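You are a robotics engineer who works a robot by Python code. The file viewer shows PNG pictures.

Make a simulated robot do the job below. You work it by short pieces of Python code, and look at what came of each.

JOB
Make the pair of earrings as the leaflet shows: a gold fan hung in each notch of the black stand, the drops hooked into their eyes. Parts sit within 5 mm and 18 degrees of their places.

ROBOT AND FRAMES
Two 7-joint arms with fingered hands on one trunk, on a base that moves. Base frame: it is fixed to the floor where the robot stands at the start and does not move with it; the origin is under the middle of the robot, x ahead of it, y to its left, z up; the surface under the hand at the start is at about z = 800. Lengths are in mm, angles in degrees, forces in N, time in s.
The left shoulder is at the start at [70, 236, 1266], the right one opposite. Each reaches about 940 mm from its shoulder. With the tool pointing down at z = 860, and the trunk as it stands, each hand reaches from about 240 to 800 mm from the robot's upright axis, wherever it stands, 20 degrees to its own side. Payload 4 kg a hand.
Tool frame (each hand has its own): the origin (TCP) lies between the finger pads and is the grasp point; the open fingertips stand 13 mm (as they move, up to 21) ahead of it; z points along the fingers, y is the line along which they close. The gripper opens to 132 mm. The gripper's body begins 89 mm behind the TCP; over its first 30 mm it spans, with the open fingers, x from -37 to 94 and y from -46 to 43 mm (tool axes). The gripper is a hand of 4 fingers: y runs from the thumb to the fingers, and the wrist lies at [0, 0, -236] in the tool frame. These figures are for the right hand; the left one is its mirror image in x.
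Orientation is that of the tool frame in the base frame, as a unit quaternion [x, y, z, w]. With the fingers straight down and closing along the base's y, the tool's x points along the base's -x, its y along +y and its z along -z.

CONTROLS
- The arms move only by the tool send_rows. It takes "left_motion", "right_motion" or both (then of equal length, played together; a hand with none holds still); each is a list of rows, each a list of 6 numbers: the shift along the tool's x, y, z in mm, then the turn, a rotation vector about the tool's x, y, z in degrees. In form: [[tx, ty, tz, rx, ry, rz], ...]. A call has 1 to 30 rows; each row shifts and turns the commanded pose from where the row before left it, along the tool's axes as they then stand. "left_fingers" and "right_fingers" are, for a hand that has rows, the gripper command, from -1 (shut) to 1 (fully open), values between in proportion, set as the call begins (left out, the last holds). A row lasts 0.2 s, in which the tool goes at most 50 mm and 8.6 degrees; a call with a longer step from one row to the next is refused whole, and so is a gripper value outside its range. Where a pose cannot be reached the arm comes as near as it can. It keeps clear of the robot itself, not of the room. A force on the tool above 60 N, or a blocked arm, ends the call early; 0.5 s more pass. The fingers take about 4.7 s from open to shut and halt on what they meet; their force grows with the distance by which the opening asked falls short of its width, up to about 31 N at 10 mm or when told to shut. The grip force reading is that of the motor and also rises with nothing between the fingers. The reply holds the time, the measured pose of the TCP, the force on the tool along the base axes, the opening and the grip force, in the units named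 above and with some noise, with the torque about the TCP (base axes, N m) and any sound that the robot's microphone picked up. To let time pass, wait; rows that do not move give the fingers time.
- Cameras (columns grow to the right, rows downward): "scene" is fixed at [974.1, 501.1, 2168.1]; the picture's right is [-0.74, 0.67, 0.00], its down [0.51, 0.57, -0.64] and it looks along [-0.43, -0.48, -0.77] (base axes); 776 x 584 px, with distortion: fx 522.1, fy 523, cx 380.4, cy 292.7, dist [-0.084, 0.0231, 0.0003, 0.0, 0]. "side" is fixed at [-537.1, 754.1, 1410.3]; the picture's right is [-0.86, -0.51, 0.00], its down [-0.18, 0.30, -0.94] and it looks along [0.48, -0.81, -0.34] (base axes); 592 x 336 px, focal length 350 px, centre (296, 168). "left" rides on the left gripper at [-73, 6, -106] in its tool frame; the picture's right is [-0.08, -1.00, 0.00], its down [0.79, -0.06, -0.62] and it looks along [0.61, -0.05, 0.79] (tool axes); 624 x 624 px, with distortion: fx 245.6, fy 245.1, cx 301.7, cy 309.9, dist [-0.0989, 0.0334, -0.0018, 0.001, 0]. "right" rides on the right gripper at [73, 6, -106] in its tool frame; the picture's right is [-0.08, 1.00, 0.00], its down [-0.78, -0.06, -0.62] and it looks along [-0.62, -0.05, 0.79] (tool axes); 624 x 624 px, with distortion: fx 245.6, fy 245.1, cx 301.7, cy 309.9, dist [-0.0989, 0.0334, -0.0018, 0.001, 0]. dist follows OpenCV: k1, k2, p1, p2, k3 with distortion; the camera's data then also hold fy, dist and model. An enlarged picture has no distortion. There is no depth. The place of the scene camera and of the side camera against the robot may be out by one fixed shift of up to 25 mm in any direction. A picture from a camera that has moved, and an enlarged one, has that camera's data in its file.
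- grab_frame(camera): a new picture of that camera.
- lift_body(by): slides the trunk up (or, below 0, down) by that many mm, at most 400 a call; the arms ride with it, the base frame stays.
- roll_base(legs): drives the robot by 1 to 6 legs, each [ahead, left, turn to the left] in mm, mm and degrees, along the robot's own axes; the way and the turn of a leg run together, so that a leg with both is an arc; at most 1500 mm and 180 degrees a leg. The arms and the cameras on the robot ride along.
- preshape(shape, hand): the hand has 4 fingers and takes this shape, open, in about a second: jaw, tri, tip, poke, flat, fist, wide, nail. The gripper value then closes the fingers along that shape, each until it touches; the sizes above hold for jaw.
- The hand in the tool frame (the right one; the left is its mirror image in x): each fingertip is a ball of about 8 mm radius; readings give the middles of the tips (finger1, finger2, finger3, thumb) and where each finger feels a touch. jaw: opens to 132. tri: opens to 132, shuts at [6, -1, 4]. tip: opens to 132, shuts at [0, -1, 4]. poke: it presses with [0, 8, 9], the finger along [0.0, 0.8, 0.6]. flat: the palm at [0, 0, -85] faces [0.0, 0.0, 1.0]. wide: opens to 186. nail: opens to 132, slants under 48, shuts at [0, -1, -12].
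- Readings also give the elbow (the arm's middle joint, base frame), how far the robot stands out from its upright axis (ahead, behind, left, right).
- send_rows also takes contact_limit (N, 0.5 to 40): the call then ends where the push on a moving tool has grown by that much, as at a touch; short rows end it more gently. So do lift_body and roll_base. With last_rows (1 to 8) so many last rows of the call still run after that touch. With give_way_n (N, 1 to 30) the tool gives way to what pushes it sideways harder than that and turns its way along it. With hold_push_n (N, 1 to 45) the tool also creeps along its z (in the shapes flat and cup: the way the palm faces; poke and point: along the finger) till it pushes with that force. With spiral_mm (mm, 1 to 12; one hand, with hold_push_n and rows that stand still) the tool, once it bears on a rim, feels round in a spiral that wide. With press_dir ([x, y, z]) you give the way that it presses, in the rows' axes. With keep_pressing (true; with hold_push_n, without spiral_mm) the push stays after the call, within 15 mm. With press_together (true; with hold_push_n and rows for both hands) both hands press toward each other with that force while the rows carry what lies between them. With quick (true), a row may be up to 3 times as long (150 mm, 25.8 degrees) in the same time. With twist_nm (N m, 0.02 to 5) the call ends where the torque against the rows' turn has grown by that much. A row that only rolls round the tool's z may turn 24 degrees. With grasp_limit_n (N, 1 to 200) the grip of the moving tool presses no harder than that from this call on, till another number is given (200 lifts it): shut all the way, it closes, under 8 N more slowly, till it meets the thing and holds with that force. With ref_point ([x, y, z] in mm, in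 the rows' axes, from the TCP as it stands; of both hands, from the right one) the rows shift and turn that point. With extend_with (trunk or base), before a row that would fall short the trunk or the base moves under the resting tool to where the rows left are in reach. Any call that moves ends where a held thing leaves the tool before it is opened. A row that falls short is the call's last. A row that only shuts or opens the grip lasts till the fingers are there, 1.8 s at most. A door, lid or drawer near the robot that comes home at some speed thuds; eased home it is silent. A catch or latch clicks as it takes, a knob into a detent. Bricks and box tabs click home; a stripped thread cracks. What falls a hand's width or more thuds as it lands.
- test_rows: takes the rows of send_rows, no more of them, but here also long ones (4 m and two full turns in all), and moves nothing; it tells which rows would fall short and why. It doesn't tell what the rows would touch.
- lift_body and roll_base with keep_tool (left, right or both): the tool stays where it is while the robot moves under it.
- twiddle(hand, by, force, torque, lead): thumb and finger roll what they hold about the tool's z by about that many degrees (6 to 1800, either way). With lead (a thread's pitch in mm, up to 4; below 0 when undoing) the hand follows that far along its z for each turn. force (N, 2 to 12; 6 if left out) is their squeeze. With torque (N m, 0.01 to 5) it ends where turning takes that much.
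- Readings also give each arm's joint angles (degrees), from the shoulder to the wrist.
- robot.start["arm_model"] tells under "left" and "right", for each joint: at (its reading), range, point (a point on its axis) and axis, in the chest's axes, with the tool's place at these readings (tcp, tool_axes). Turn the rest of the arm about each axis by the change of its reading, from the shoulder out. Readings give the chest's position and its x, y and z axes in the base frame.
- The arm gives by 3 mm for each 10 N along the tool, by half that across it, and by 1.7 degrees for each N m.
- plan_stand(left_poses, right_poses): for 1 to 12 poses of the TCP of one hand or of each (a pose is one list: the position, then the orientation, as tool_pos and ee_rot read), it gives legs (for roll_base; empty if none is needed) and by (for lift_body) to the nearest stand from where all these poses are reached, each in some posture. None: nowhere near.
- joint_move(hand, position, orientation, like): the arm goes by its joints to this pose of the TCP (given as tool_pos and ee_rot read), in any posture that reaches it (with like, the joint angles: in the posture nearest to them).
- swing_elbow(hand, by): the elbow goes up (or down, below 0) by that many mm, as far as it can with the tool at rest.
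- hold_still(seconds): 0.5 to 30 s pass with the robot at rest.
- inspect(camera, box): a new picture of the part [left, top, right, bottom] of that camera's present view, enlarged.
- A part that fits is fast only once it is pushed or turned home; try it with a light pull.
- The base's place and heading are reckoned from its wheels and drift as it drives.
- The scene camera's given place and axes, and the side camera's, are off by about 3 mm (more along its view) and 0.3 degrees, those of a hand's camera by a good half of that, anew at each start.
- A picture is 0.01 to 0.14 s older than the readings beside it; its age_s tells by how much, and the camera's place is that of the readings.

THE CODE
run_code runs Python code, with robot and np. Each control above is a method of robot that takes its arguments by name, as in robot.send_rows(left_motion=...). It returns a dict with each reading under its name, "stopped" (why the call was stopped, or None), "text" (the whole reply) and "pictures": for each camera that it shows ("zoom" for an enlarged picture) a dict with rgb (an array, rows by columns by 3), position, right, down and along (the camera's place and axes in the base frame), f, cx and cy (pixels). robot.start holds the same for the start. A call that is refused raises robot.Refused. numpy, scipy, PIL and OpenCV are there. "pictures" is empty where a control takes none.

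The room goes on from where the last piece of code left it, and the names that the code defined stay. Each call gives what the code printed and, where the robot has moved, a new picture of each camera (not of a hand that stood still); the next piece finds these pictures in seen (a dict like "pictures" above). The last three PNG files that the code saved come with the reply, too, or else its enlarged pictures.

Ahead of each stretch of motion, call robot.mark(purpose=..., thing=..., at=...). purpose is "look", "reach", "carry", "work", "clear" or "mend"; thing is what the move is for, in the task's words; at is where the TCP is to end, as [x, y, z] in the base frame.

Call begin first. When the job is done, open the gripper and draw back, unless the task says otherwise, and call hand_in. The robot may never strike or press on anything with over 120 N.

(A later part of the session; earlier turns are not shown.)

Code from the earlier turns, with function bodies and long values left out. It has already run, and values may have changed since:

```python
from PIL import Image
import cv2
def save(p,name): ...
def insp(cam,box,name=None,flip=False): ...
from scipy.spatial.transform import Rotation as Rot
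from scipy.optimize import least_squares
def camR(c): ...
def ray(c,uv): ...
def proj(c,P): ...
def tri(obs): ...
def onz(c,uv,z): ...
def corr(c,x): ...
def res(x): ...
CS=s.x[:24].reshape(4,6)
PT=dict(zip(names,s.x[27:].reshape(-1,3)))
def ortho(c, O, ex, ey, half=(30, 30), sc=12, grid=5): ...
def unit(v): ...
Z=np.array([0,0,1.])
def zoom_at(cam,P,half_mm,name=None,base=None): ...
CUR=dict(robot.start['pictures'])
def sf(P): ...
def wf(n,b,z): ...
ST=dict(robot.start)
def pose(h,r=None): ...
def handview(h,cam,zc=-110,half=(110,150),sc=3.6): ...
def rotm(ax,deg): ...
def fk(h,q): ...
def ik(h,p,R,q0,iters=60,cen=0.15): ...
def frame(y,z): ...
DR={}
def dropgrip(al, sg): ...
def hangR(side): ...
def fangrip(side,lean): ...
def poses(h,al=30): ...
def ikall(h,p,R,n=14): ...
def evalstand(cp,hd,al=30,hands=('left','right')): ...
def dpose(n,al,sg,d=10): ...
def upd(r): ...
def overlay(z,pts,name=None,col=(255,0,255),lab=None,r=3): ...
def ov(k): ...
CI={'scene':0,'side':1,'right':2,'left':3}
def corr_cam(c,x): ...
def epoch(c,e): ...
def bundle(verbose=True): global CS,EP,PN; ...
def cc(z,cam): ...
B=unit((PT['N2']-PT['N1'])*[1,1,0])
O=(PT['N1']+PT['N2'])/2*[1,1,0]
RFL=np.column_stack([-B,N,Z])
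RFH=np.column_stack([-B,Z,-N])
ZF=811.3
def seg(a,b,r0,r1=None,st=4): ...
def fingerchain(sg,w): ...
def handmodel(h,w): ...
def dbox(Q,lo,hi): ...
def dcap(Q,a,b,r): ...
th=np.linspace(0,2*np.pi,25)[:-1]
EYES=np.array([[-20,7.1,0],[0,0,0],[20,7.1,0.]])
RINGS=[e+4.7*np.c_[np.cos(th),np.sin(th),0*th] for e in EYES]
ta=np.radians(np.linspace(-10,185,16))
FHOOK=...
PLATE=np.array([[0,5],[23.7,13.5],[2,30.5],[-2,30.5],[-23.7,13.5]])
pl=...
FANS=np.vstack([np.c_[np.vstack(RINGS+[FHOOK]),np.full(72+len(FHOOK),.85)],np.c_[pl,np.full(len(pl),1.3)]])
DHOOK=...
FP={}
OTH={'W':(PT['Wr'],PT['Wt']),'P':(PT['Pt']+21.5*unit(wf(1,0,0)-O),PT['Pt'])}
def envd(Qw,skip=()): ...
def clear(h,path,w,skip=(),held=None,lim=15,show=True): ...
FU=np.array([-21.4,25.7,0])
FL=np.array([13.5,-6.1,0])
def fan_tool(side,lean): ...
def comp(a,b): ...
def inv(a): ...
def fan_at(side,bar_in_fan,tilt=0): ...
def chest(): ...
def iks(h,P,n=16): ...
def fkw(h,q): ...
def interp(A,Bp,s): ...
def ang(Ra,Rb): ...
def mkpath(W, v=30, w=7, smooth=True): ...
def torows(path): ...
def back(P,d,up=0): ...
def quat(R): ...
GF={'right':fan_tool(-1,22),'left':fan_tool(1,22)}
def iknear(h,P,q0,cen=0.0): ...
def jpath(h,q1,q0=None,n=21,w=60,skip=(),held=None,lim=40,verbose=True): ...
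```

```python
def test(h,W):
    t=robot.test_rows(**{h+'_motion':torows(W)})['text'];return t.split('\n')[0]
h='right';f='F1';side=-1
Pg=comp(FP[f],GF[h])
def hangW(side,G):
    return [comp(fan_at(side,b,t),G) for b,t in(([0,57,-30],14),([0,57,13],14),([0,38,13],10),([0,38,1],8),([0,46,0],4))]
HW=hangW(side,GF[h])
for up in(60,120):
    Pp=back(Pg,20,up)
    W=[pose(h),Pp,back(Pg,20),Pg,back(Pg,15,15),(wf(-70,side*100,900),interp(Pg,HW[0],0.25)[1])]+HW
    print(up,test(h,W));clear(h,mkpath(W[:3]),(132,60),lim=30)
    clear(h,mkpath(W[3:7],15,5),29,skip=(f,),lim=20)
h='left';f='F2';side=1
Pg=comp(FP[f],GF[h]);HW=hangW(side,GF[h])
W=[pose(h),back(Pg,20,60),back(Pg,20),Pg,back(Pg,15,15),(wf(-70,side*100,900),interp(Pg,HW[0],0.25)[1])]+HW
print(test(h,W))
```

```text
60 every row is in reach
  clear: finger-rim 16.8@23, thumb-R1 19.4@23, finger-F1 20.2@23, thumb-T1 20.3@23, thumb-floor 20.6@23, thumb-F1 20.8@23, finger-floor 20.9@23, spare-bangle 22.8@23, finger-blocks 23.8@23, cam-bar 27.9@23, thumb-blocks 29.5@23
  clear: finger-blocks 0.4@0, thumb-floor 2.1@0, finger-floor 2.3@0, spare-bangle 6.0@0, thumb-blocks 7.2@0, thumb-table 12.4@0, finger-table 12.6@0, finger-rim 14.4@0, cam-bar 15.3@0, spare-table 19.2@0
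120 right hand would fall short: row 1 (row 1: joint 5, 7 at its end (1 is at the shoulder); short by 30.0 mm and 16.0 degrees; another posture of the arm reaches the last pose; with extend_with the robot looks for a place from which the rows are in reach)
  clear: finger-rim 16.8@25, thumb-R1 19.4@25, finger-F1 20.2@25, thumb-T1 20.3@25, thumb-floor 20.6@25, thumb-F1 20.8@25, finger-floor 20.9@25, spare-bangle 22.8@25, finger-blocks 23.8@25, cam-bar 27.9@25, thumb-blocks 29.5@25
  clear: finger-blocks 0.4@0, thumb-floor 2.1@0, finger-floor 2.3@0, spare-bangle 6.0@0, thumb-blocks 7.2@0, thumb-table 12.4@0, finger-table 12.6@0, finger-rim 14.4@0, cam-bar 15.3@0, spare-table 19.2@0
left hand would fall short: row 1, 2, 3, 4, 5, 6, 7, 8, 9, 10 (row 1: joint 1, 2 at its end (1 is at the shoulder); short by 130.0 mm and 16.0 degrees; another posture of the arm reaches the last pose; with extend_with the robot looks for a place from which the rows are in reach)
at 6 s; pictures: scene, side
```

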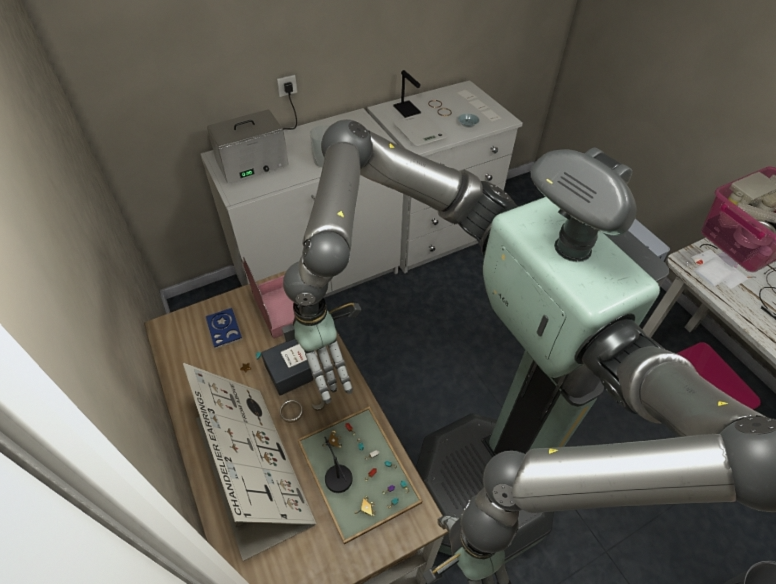

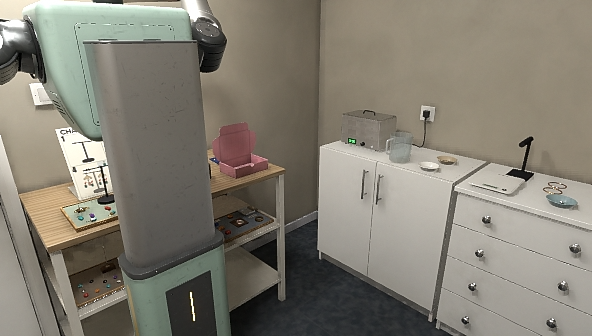

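```python
CMD={}
def gw(w): return float(np.clip(w/66-1,-1,1))
def run(h,path,w=None,check=True,**kw):
    rows=torows(path);r=None
    for i in range(0,len(rows),30):
        ch=rows[i:i+30]
        if check:
            t=robot.test_rows(**{h+'_motion':ch})['text']
            if 'every row is in reach' not in t: print(t);raise RuntimeError('short')
        a={h+'_motion':ch};a.update(kw)
        if w is not None:a[h+'_fingers']=gw(w)
        r=upd(robot.send_rows(**a));CUR.update(r['pictures'])
        if r['stopped']: print(r['text']);CMD[h]=pose(h);return r
    CMD[h]=path[-1];p,R=pose(h)
    print(h,'t',r['time'],'at',sf(p),'err',sf(p)-sf(path[-1][0]),'%.2f deg'%ang(R,path[-1][1]),'w',r[h+'_grip_width'],'gf',r[h+'_gripper_force'],'F',r[h+'_ft_force'],'q',r[h+'_joint angles'])
    return r
def mark(pu,th,P): robot.mark(purpose=pu,thing=th,at=[float(v) for v in P[0]])
def campose(h,c=None):
    c=c or CUR[h];m=1 if h=='right' else -1
    c0=robot.start['pictures'][h]
    return c
h='right';Pg=comp(FP['F1'],GF[h])
path=mkpath([pose(h),back(Pg,20,60),back(Pg,12,20)],[40,20],7.5)
clear(h,path,(132,42),lim=25)
mark('reach','right gold fan',Pg)
r=run(h,path,42);print(r['text'],r['pictures'].keys())
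```

```text
clear: finger-F1 24.5@22
right t 11.7 at [ -41.81 -110.69  859.3 ] err [-0.41 -1.46  1.7 ] 0.52 deg w 41.2 gf 0.0 F [-0.8, 0.4, 0.3] q [32.5, 42.0, -53.5, 100.2, -60.5, -37.0, 163.4]
time: 11.7
left_tool_pos: [715.3, 441.6, 1181.8]
left_ee_rot: [0.131, 0.991, 0.0, -0.002]
left_ft_force: [-0.1, -0.1, 0.7]
left_torque: [0.02, 0.01, 0.03]
left_grip_width: 131.8
left_gripper_force: 0.1
left_shape: tip
left_fingertips: [[-22.9, 103.6, -11.6], [0.3, 73.9, 4.8], [22.7, 104.1, -11.2], [0.1, -76.8, 4.1]]
left_joint angles: [-25.1, 140.5, 21.0, 120.0, -53.3, 30.6, -118.6]
left_elbow: [510.5, 626.2, 1618.6]
right_tool_pos: [645.8, -31.5, 859.3]
right_ee_rot: [0.953, 0.237, 0.184, -0.045]
right_ft_force: [-0.8, 0.4, 0.3]
right_torque: [0.02, -0.02, 0.0]
right_grip_width: 41.2
right_gripper_force: 0.0
right_shape: tip
right_fingertips: [[22.9, 99.4, -10.3], [0.1, 29.3, 4.8], [-22.0, 100.2, -10.6], [-0.1, -30.1, 3.8]]
right_joint angles: [32.5, 42.0, -53.5, 100.2, -60.5, -37.0, 163.4]
right_elbow: [296.7, -248.7, 1158.1]
right joints allow a turn about the tool's z of: [30.0, -360.0]
trunk travel left (down, up): [-859.0, 81.0]
robot x, y, heading: [190.1, 250.0, -15.1]
stands out: [607.0, 288.0, 531.0, 533.0]
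chest position: [192.7, 246.3, 1379.4]
chest axes: [[0.9657, -0.2597, -0.0031], [0.2597, 0.9657, -0.0002], [0.003, -0.0006, 1.0]] dict_keys([])
at 12 s; pictures: scene, right, side
```

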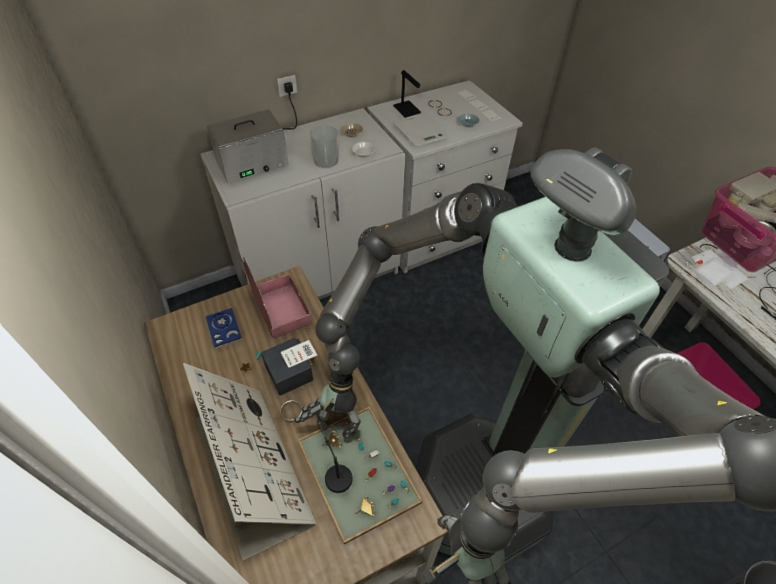

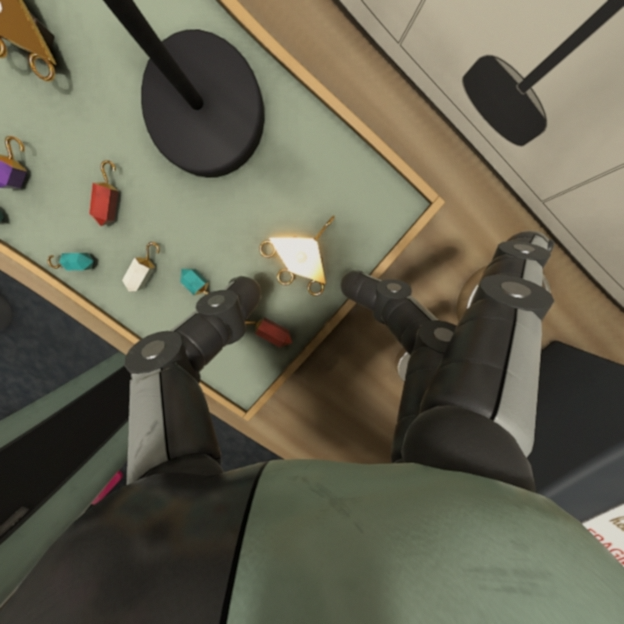

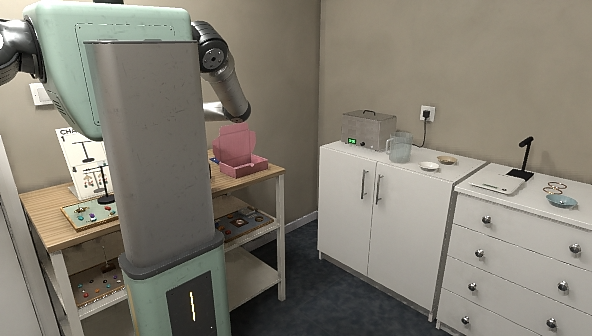

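```python
CUR.update(seen)
CT={h:(np.array([m*73.,6,-106]),None) for h,m in(('right',1),('left',-1))}
def draw(z,items,name=None):
    im=z['rgb'].copy()
    for it in items:
        kind,P=it[0],np.array(it[1]);col=it[2] if len(it)>2 else (255,0,255)
        if kind=='line':
            uv=proj(z,P)
            if np.abs(uv).max()<1e4: cv2.polylines(im,[np.round(uv*8).astype(np.int32)],False,col,1,cv2.LINE_AA,3)
        elif kind=='dots':
            for uv in proj(z,P):
                if np.abs(uv).max()<1e4: cv2.circle(im,tuple(int(x) for x in np.round(uv*8)),10,col,-1,cv2.LINE_AA,3)
        elif kind=='ball':
            d=unit(P[:3]-z['position']);a=unit(np.cross(d,z['down']));b=np.cross(d,a);t=np.linspace(0,2*np.pi,40)[:,None]
            cv2.polylines(im,[np.round(proj(z,P[:3]+P[3]*(np.cos(t)*a+np.sin(t)*b))*8).astype(np.int32)],False,col,1,cv2.LINE_AA,3)
    if name: Image.fromarray(im).save(name)
    return im
def tf(P,X): return P[0]+np.array(X,float)@P[1].T
def fanitems(P,col=(255,0,255)): return [('dots',tf(P,r_[::2]),col) for r_ in RINGS]+[('dots',tf(P,FHOOK),col)]
def tipitems(h,P): 
    t=ST[h+'_fingertips'];return [('ball',np.r_[tf(P,t[1]),8.2],(0,255,0)),('ball',np.r_[tf(P,t[3]),9.4],(0,255,0))]
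h='right'
for i in range(6):
    r=robot.grab_frame(camera='right');c=r['pictures']['right'];print(r.keys() if i==0 else '',c['position'],r.get('right_tool_pos'),r.get('right_ee_rot'),r.get('time'))
p,R=pose(h);print(R.T@(c['position']-p), (camR(c)@R).round(4).tolist())
za=cc(insp('right',[215,195,385,365]),h);draw(za,fanitems(FP['F1'])+tipitems(h,pose(h)),'a.png')
Image.fromarray(ortho(cc(CUR[h],h),p+R@[9,0,-35],R[:,1],R[:,2],(80,55),7,10)).save('b.png')
zb=cc(zoom_at('left',p-15*Z,55),'left');draw(zb,fanitems(FP['F1'])+tipitems(h,pose(h)),'c.png')
```

```text
dict_keys(['stopped', 'text', 'taken', 'pictures']) [672.5 -21.4 983.5] None None None
 [672.5 -21.4 983.5] None None None
 [672.5 -21.4 983.5] None None None
 [672.5 -21.4 983.5] None None None
 [672.5 -21.4 983.5] None None None
 [672.5 -21.4 983.5] None None None
[  72.48    3.75 -104.75] [[-0.0783, 0.9969, -0.0008], [-0.7857, -0.0622, -0.6155], [-0.6136, -0.0475, 0.7882]]
at 12 s; pictures: a.png, b.png, c.png
```

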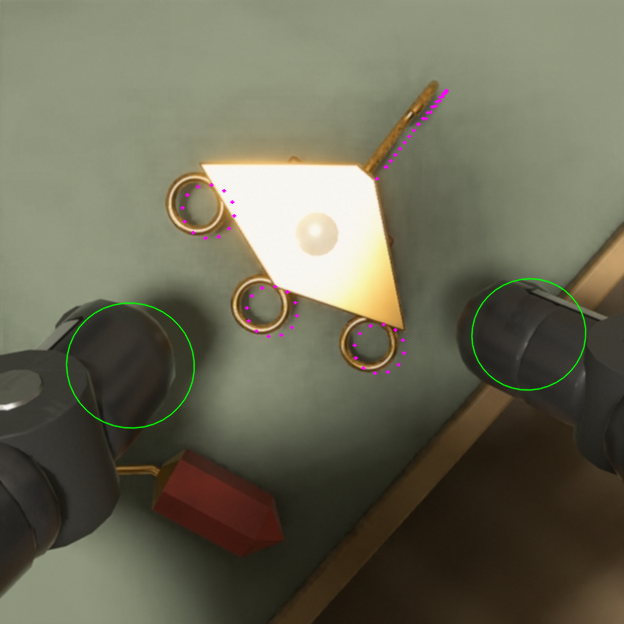

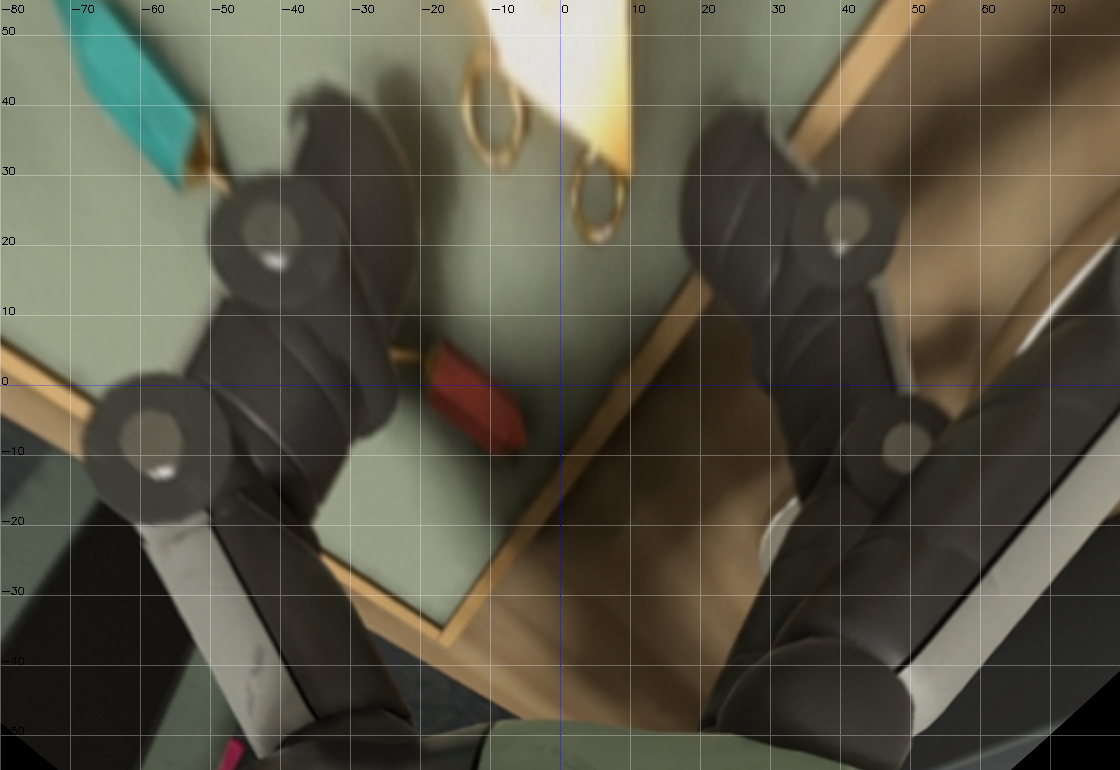

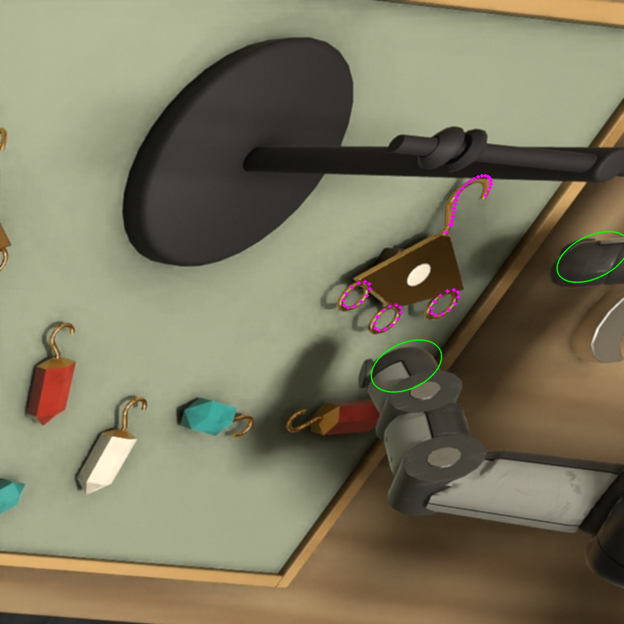

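```python
RCT={'right':np.array([[-0.0783,0.9969,-0.0008],[-0.7857,-0.0622,-0.6155],[-0.6136,-0.0475,0.7882]])}
acc={'right':[],'left':[]}
for h in acc:
    acc[h].append(camR(robot.start['pictures'][h])@pose(h,robot.start)[1]);acc[h].append(camR(CUR[h])@pose(h)[1])
    print(h,[a.round(4).tolist() for a in acc[h]])
    RCT[h]=Rot.from_matrix(acc[h]).mean().as_matrix()
PCT={'right':np.array([73.2,5.8,-105.7]),'left':np.array([-73.2,5.8,-105.7])}
HC={h:CS[CI[h]].copy() for h in acc}
def hcam(z,h,P):
    c=dict(z);Rw=RCT[h]@P[1].T;c['position']=P[0]+P[1]@PCT[h];c['right'],c['down'],c['along']=Rw
    return corr_cam(c,HC[h])
def perturb(P,x): return P[0]+x[:3],Rot.from_rotvec(np.radians(x[3:6])).as_matrix()@P[1]
def pnp(h,obs,P0=None,sp=1.5,sr=0.15):
    P0=P0 or pose(h)
    def f(x):
        P=perturb(P0,x);out=[x[:3]/sp,x[3:]/sr]
        for z,X,uv in obs:
            c=hcam(z,h,P);dep=(X-c['position'])@c['along'];out.append((proj(c,X)[0]-uv)/np.hypot(1.2,0.2*c['f']/dep))
        return np.concatenate(out)
    s=least_squares(f,np.zeros(6),loss='soft_l1');print('pnp',h,s.x,'res',s.fun[6:].round(1),'sd',np.sqrt(np.diag(np.linalg.inv(s.jac.T@s.jac)))[:3])
    return perturb(P0,s.x)
def fingerchain(sg,w):
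    tip=np.array([0,w/2+8.4,4.8]) if sg>0 else np.array([0,-w/2-9.7,3.8])
    ph=np.radians((36 if sg>0 else 28)+(41-w)*0.28)
    return tip,tip+22*np.array([0,sg*np.sin(ph),-np.cos(ph)]),np.array([0,sg*((51 if sg>0 else 56)-min(41-w,41)*(0.24 if w<41 else 0.05)),-43.5]),np.array([0,sg*28,-88.])
def handmodel(h,w):
    m=1 if h=='right' else -1;P={}
    for nm,sg,r in(('finger',1,8.2),('thumb',-1,8.9)):
        t,j2,j1,b=fingerchain(sg,w);P[nm]=np.vstack([seg(t,j2,r,r+.7,2),seg(j2,j1,r+.7,r+1.5,3),seg(j1,b,r+1.5)])
    P['spare']=np.vstack([np.vstack([seg([x,104,-11.4],[x,68,-58],8.2,10),seg([x,68,-58],[x,28,-90],10)]) for x in(23,-23)])
    P['palm']=np.array([[x,y,-103,19] for x in(-20,0,20) for y in(-27,-9,9,25)]+[[0,0,-120,36],[0,8,-120,34],[0,-8,-120,34]]+[[0,0,z,31] for z in range(-135,-215,-10)]+[[0,0,-236,40]],float)
    P['cam']=np.vstack([seg([m*35,5,-112],[m*78,6,-114],9),seg([m*76,6,-108],[m*82,6,-116],14)])
    P['block']=np.vstack([seg([-m*48,y,-100],[-m*48,y,-124],9) for y in(-4,4)])
    return P
def tipitems(h,P): 
    t=ST[h+'_fingertips'];return [('ball',np.r_[tf(P,t[1]),8.0],(0,255,0)),('ball',np.r_[tf(P,t[3]),8.8],(0,255,0))]
h='right'
ob=[(za,PT['F1e2'],(196,204)),(za,PT['F1e1'],(261,305)),(za,PT['F1e0'],(369,344))]
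TP=pnp(h,ob)
draw(hcam(za,h,TP),fanitems(FP['F1'])+tipitems(h,TP),'a.png')
zb=insp('right',[0,0,120,120]);zc=insp('right',[40,150,220,330])
def dropitems(P,col=(255,0,255),Ln=None): return [('dots',tf(P,DHOOK[::2]),col)]+([('dots',tf(P,[[0,-Ln,0]]),col)] if Ln else [])
def alld(): return sum([dropitems(DR[n],Ln=29 if n[0]=='R' else 21.5) for n in DR],[])
draw(hcam(zb,h,TP),fanitems(FP['F2']),'b.png');draw(hcam(zc,h,TP),alld()+[('dots',[PT['Wt'],PT['Wr']])],'c.png')
```

```text
right [[[-0.0791, 0.9969, 0.0004], [-0.7848, -0.062, -0.6166], [-0.6147, -0.0491, 0.7873]], [[-0.0783, 0.9969, -0.0008], [-0.7857, -0.0622, -0.6155], [-0.6136, -0.0475, 0.7882]]]
left [[[-0.079, -0.9969, -0.0011], [0.7845, -0.0615, -0.6171], [0.6151, -0.0496, 0.7869]], [[-0.0763, -0.9971, -0.0014], [0.7858, -0.0593, -0.6157], [0.6138, -0.0481, 0.788]]]
pnp right [-1.27 -0.63 -1.07 -0.    0.01  0.01] res [ 0.2  0.7  0.1 -0.1 -0.3 -0.4] sd [0.3  0.21 1.36]
at 12 s; pictures: a.png, b.png, c.png
```

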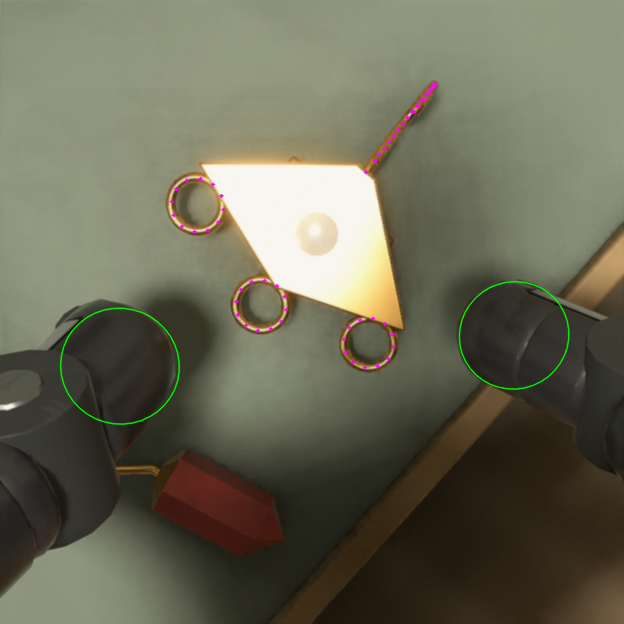

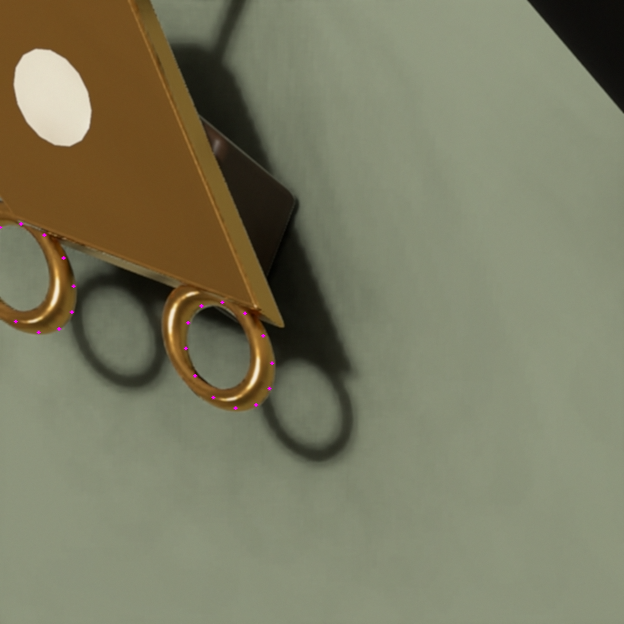

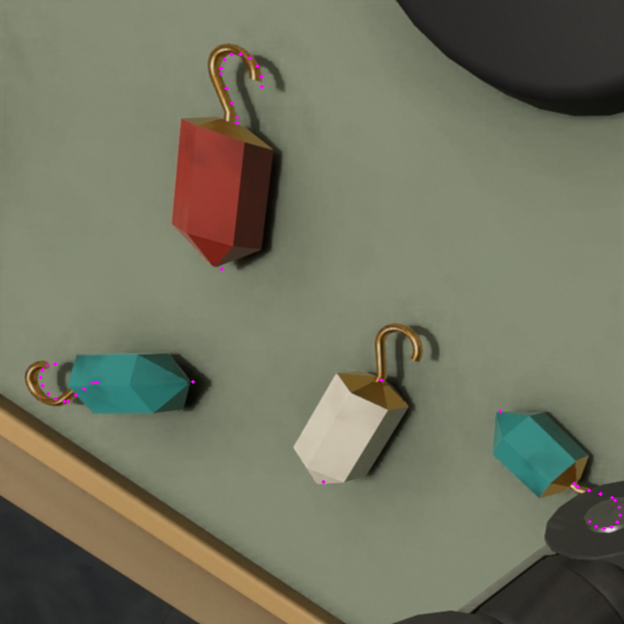

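```python
ob+=[(zb,PT['F2e0'],(219,347))]+[(zc,PT[n],uv) for n,uv in {'R2r':(230,120),'R2t':(216,266),'T2t':(188,382),'Wt':(321,482),'Wr':(378,380),'T1t':(499,411),'T1r':(573,486)}.items()]
TP=pnp(h,ob);print(sf(TP[0]),sf(CMD[h][0]),ang(TP[1],CMD[h][1]))
FL=np.array([13.25,-5.4,0]);GF={'right':fan_tool(-1,22),'left':fan_tool(1,22)}
Pg=comp(FP['F1'],GF[h]);print(sf(Pg[0]))
path=mkpath([TP,back(Pg,4,8),Pg],[10,5],3)
clear(h,path,41.2,lim=16)
r=run(h,path)
CUR.update({h:robot.grab_frame(camera=h)['pictures'][h]})
za=insp('right',[215,195,385,365]);draw(hcam(za,h,Pg),fanitems(FP['F1'])+tipitems(h,Pg),'a.png')
zc=insp('right',[0,150,220,370]);draw(hcam(zc,h,Pg),alld()+[('dots',[PT['Wt'],PT['Wr']])],'b.png')
zb=cc(zoom_at('left',Pg[0],40),'left');draw(zb,fanitems(FP['F1'])+tipitems(h,Pg),'c.png')
```

```text
pnp right [-1.45 -0.51 -2.19 -0.07 -0.01  0.  ] res [ 0.1  0.5  0.2  0.   0.3 -0.1 -0.3  0.1  0.7  0.   0.1  0.5  2.3 -0.6 -1.1  0.  -0.3 -0.3 -0.8  1.  -0.2 -1.7] sd [0.21 0.17 0.49]
[ -43.08 -111.57  857.11] [ -41.4  -109.23  857.6 ] 0.5441712426372909
[ -37.75 -106.32  826.47]
  clear: thumb-F1 2.5@6, finger-floor 2.5@6, thumb-floor 2.7@6, spare-bangle 5.7@6, finger-F1 5.8@6, finger-blocks 6.1@6, finger-rim 8.4@6, thumb-blocks 11.7@6, finger-table 12.8@6, thumb-table 13.0@6, cam-bar 15.4@6
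right t 13.2 at [ -36.47 -105.12  828.2 ] err [1.27 1.2  1.73] 0.27 deg w 41.2 gf 0.0 F [0.0, 0.1, -0.5] q [30.9, 39.8, -54.7, 95.2, -54.5, -37.1, 158.3]
at 13 s; pictures: scene, right, side, a.png, b.png, c.png
```

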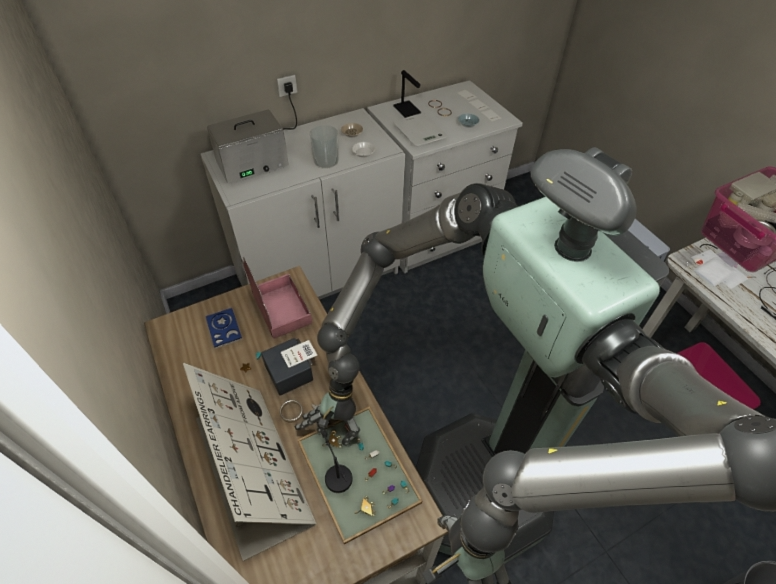

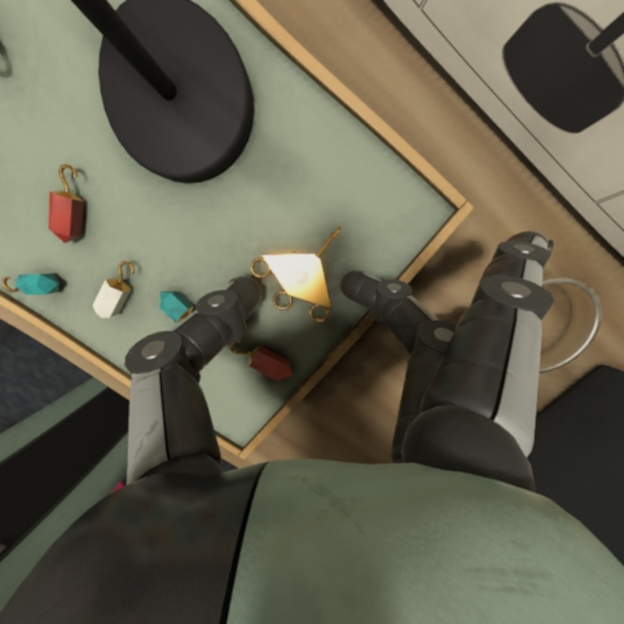

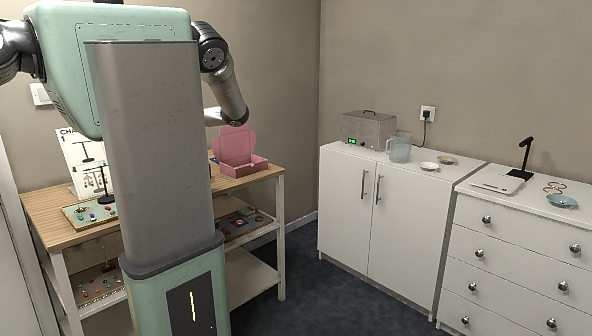

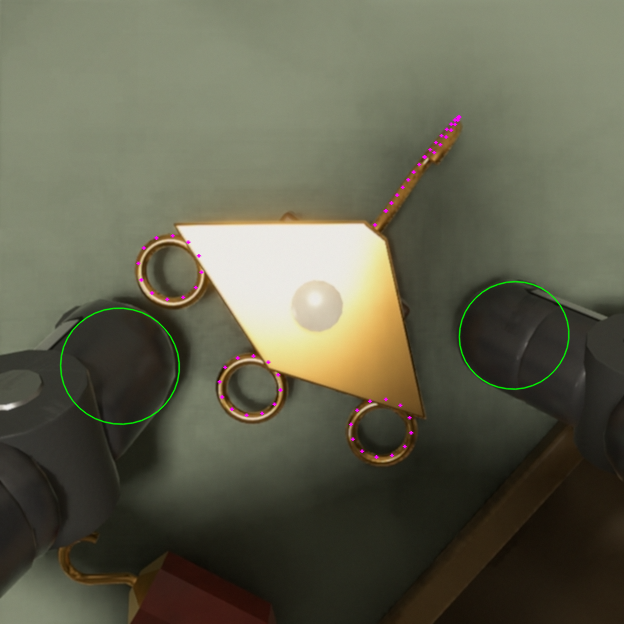

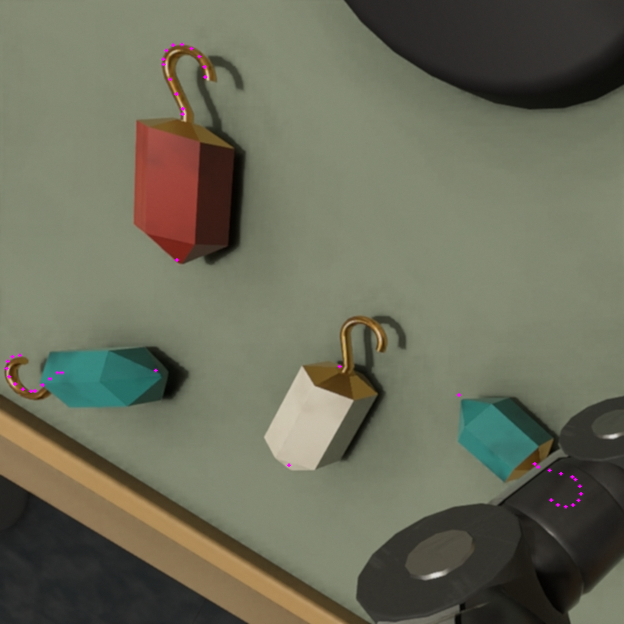

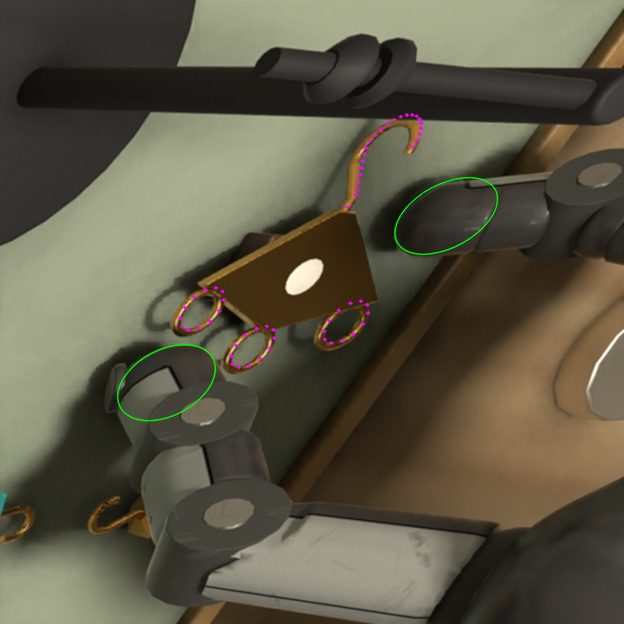

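```python
def grip(h,w,lim=None,n=1):
    a={h+'_motion':[[0]*6]*n,h+'_fingers':gw(w)}
    if lim:a['grasp_limit_n']=lim
    r=upd(robot.send_rows(**a));print('\n'.join(l for l in r['text'].split('\n') if l.startswith(h) or not l.startswith(('left','right','chest','stands','trunk','robot'))));return r
def fresh(*cams):
    for c in cams: CUR[c]=robot.grab_frame(camera=c)['pictures'][c]
r=grip('right',0,7)
za=insp('right',[215,195,385,365]);draw(hcam(za,h,Pg),fanitems(FP['F1'])+tipitems(h,Pg),'a.png')
zb=cc(zoom_at('left',Pg[0],40),'left');draw(zb,fanitems(FP['F1'])+tipitems(h,Pg),'c.png')
```

```text
time: 14.7
right_tool_pos: [651.7, -27.8, 829.5]
right_ee_rot: [0.954, 0.229, 0.188, -0.046]
right_ft_force: [-0.7, -1.3, 2.3]
right_mean force: [0.09, -0.36, 0.8]
right_torque: [0.01, -0.01, 0.04]
right_grip_width: 21.0
right_gripper_force: 7.3
right_shape: tip
right_fingertips: [[22.9, 91.8, -3.1], [-0.1, 16.1, 4.2], [-23.0, 91.3, -2.8], [-0.3, -16.1, 2.6]]
right_touch: [-, [1.2, 12.8, 9.1], -, [-2.3, -15.6, 10.3]]
right_joint angles: [30.9, 39.9, -54.6, 95.3, -54.6, -37.1, 158.4]
right_elbow: [297.5, -234.7, 1146.4]
right joints allow a turn about the tool's z of: [80.0, -360.0]
at 15 s; pictures: scene, right, side, a.png, c.png
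```

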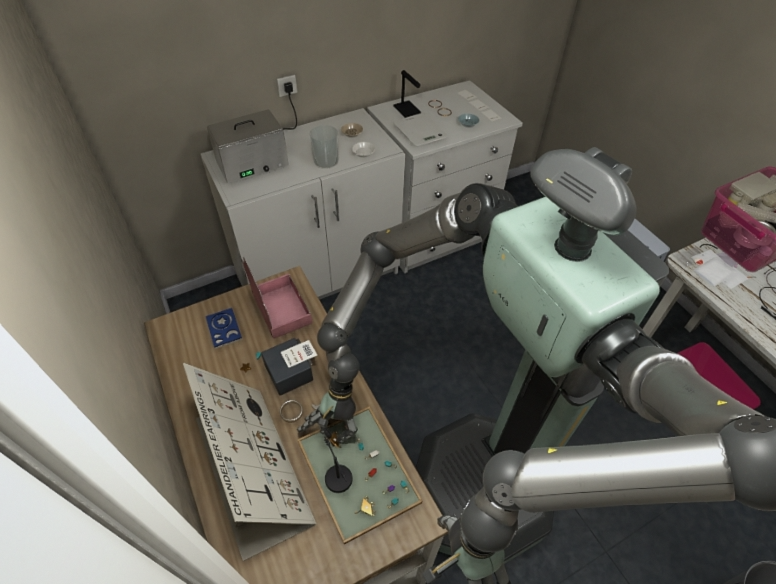

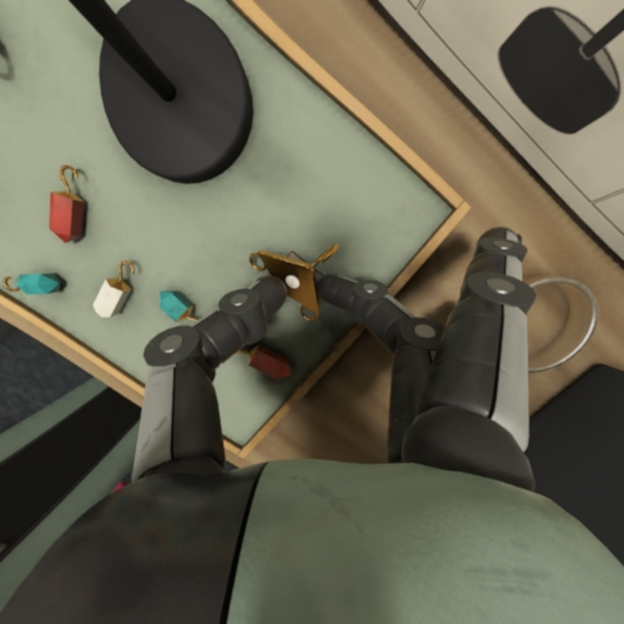

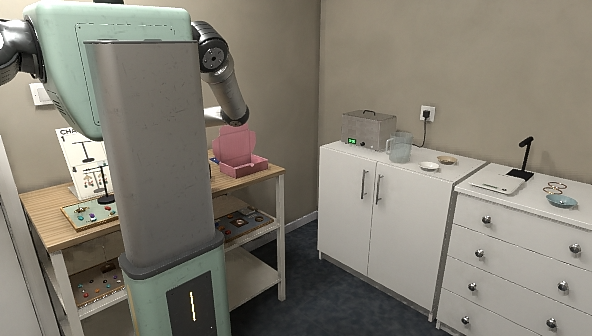

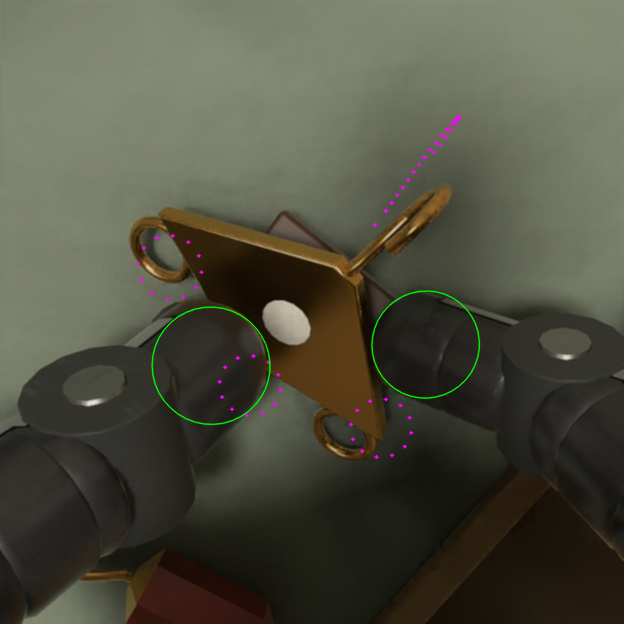

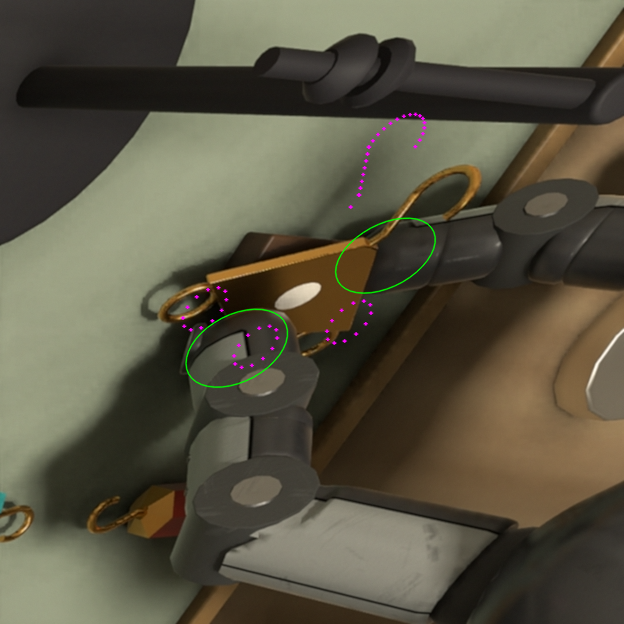

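```python
FK={'e0':[20,7.1,0],'e1':[0,0,0],'e2':[-20,7.1,0],'p':[0,16.7,1.4],'root':[0,30.6,0],'top':[0,49.2,0],'tip':[0,43,5.7],'c0':[23.7,13.5,1.25],'c2':[-23.7,13.5,1.25]}
def fitobj(obs,P0,sp=20,sr=60):
    def f(x):
        P=perturb(P0,x);out=[x[:3]/sp,x[3:]/sr]
        for c,X,uv in obs:
            X=tf(P,X);dep=(X-c['position'])@c['along'];out.append((proj(c,X)[0]-uv)/np.hypot(1.2,0.2*c['f']/dep))
        return np.concatenate(out)
    s=least_squares(f,np.zeros(6),loss='soft_l1');print('fit',s.x,'res',s.fun[6:].round(1),'sd',np.sqrt(np.diag(np.linalg.inv(s.jac.T@s.jac))))
    return perturb(P0,s.x)
ca=hcam(za,h,Pg)
Pf=fitobj([(ca,FK['e2'],(160,249)),(ca,FK['e0'],(346,431)),(ca,FK['p'],(286,322)),(ca,FK['root'],(352,268)),(ca,FK['c2'],(161,219)),(zb,FK['e2'],(190,299)),(zb,FK['p'],(301,292)),(zb,FK['root'],(375,238))],(FP['F1'][0],rotm(B,-45)@FP['F1'][1]))
print(sf(Pf[0]),np.degrees(Rot.from_matrix(RFL.T@Pf[1]).as_rotvec()))
for k in FK: print(k,sf(tf(Pf,FK[k])),tf(comp(inv(Pg),Pf),FK[k]))
for t in (ST['right_fingertips'][1],ST['right_fingertips'][3],[1.2,12.8,9.1],[-2.3,-15.6,10.3]): print(sf(tf(Pg,t)),'in fan',tf(comp(inv(Pf),Pg),t))
draw(ca,fanitems(Pf),'a.png');draw(zb,fanitems(Pf),'b.png')
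zs=cc(zoom_at('scene',Pg[0],35),'scene');draw(zs,fanitems(Pf),'c.png')
```

```text
fit [ 0.67  3.87 -6.77  6.1   8.72 -7.94] res [ 0.9 -0.   0.3  0.3  1.5 -1.  -0.   0.  -1.1 -4.1  1.4  1.7  0.   0.4 -1.2  1.1] sd [0.23 0.25 0.41 1.18 1.08 0.52]
[-47.69 -96.49 815.53] [34.9   0.27 -8.7 ]
e0 [ -44.75 -117.29  818.59] [-14.59   3.45   2.6 ]
e1 [-47.69 -96.49 815.53] [ -4.84 -13.95   9.84]
e2 [-39.13 -77.73 820.56] [ 14.59 -22.15  12.27]
p [-34.97 -98.83 826.19] [ 6.46 -3.7   2.91]
root [ -22.92 -100.88  832.96] [16.01  5.9  -0.53]
top [  -7.87 -103.55  843.56] [28.69 17.96 -6.84]
tip [ -16.14 -102.43  844.7 ] [24.12 11.59 -9.92]
c0 [ -40.81 -121.81  823.08] [-13.     9.45  -1.6 ]
c2 [-34.14 -74.94 825.41] [ 21.57 -20.88   9.86]
[ -25.86 -117.28  822.54] in fan [17.14 24.64 -7.53]
[-48.01 -93.9  823.95] in fan [-2.93  4.15  7.2 ]
[ -25.82 -112.79  818.48] in fan [ 12.9   21.72 -10.71]
[-46.92 -93.58 816.06] in fan [-3.01  0.51  0.11]
at 15 s; pictures: a.png, b.png, c.png
```

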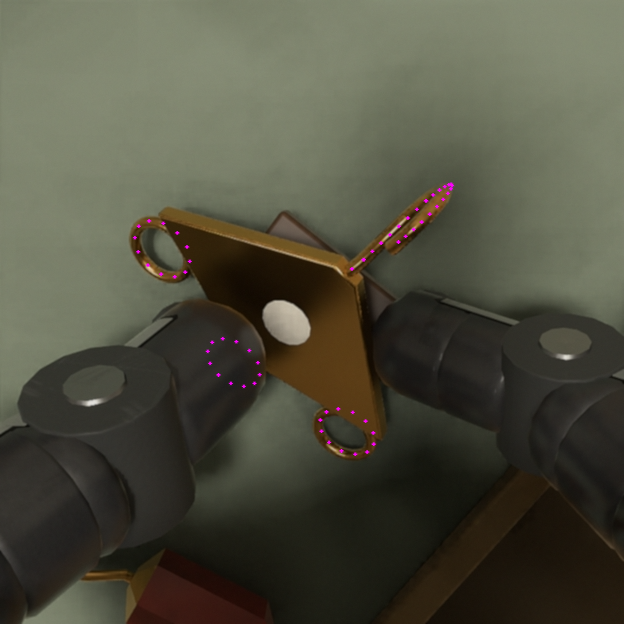

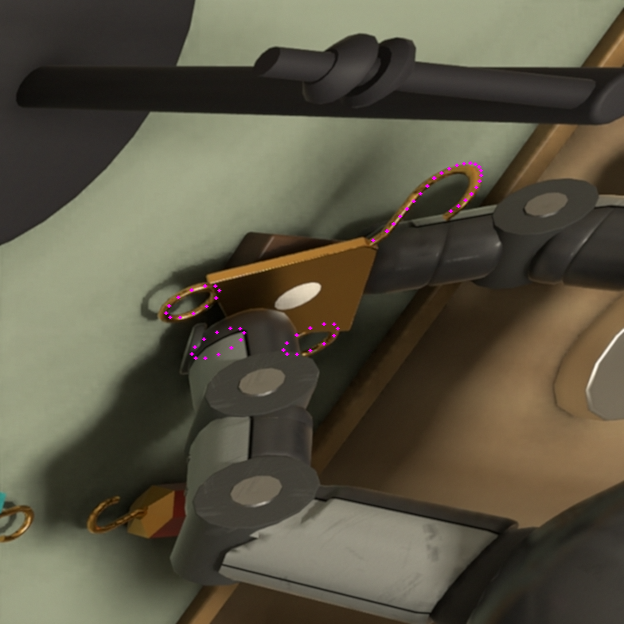

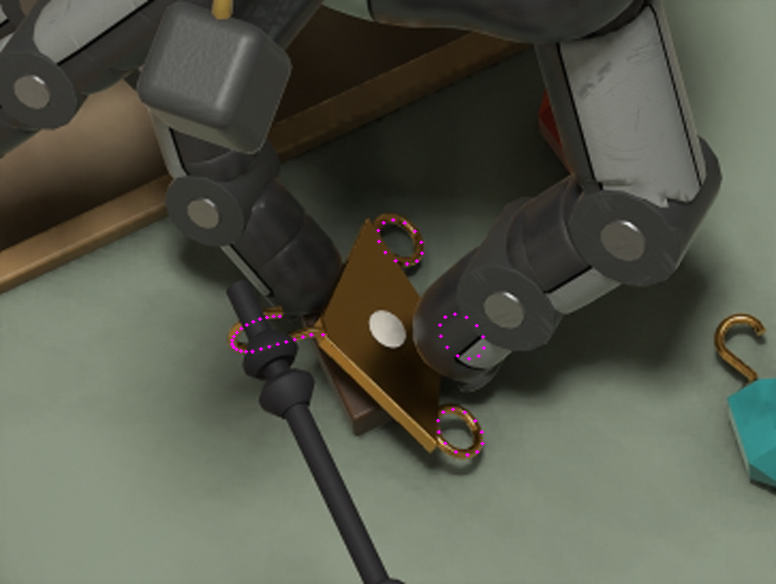

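```python
P,e=tri([(ca,(284,211)),(zb,(247,234)),(zs,(358,418))]);print(sf(P),e)
P,e=tri([(ca,(284,211)),(zb,(247,234))]);print(sf(P),e)
for uv in((268,231),(392,300)): print(sf(onz(ca,uv,P[2])))
pl_,Rl=pose('left')
ims=[zoom_at('left',tf((pl_,Rl),t),16)['rgb'] for t in (ST['left_fingertips'][3],ST['left_fingertips'][0])]
Image.fromarray(np.clip((np.hstack(ims)/255.)**0.6*255,0,255).astype(np.uint8)).save('a.png')
ims=[zoom_at('left',tf(Pg,t),16)['rgb'] for t in (ST['right_fingertips'][3],ST['right_fingertips'][0])]
Image.fromarray(np.clip((np.hstack(ims)/255.)**0.6*255,0,255).astype(np.uint8)).save('b.png')
ims=[zoom_at('scene',tf(Pg,[0,88,-8]),36)['rgb']]
Image.fromarray(np.clip((np.hstack(ims)/255.)**0.6*255,0,255).astype(np.uint8)).save('c.png')
```

```text
[-24.27 -89.61 812.93] [1.03, 1.24, 2.11]
[-24.2  -88.57 812.21] [0.04, 0.04]
[-28.14 -88.43 812.21]
[ -24.54 -110.56  812.21]
Traceback (most recent call last):
  File "code35", line 8, in <module>
    ims=[zoom_at('left',tf(Pg,t),16)['rgb'] for t in (ST['right_fingertips'][3],ST['right_fingertips'][0])]
         ~~~~~~~^^^^^^^^^^^^^^^^^^^^
  File "code12", line 11, in zoom_at
    z=insp(cam,[round(b) for b in box],name)
  File "code2", line 3, in insp
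    r=robot.inspect(camera=cam,box=[int(b) for b in box]); z=r['pictures']['zoom']
Refused: 656 is not a number from 0 to 624
at 15 s; pictures: a.png
```

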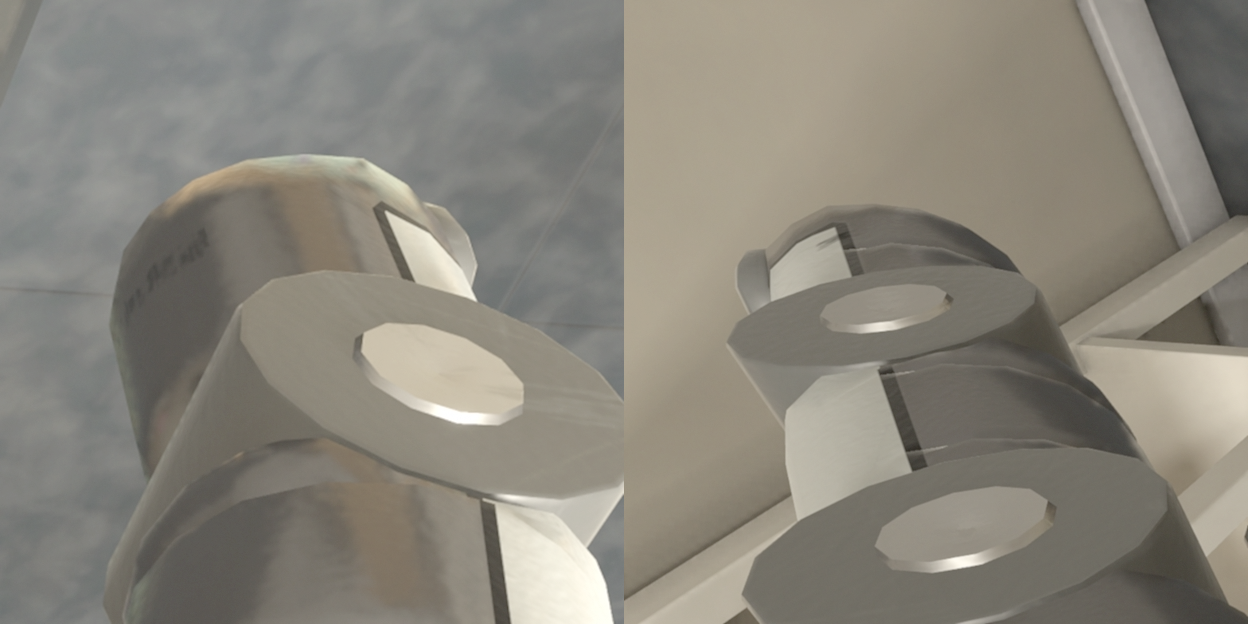

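```python
def gam(im,g=0.6): return np.clip((im/255.)**g*255,0,255).astype(np.uint8)
y1=zoom_at('left',tf(Pg,ST['right_fingertips'][3]),14);y2=zoom_at('left',wf(-27,-92,818),12)
Image.fromarray(gam(np.hstack([y1['rgb'],y2['rgb']]))).save('a.png')
y3=zoom_at('right',wf(-27,-105,820),20);y4=zoom_at('right',tf(Pg,ST['right_fingertips'][3]),16)
Image.fromarray(gam(np.hstack([y3['rgb'],y4['rgb']]))).save('b.png')
ims=[zoom_at('scene',tf(Pg,[0,88,-8]),36)['rgb']]
Image.fromarray(gam(np.hstack(ims))).save('c.png')
```

```text
at 15 s; pictures: a.png, b.png, c.png
```

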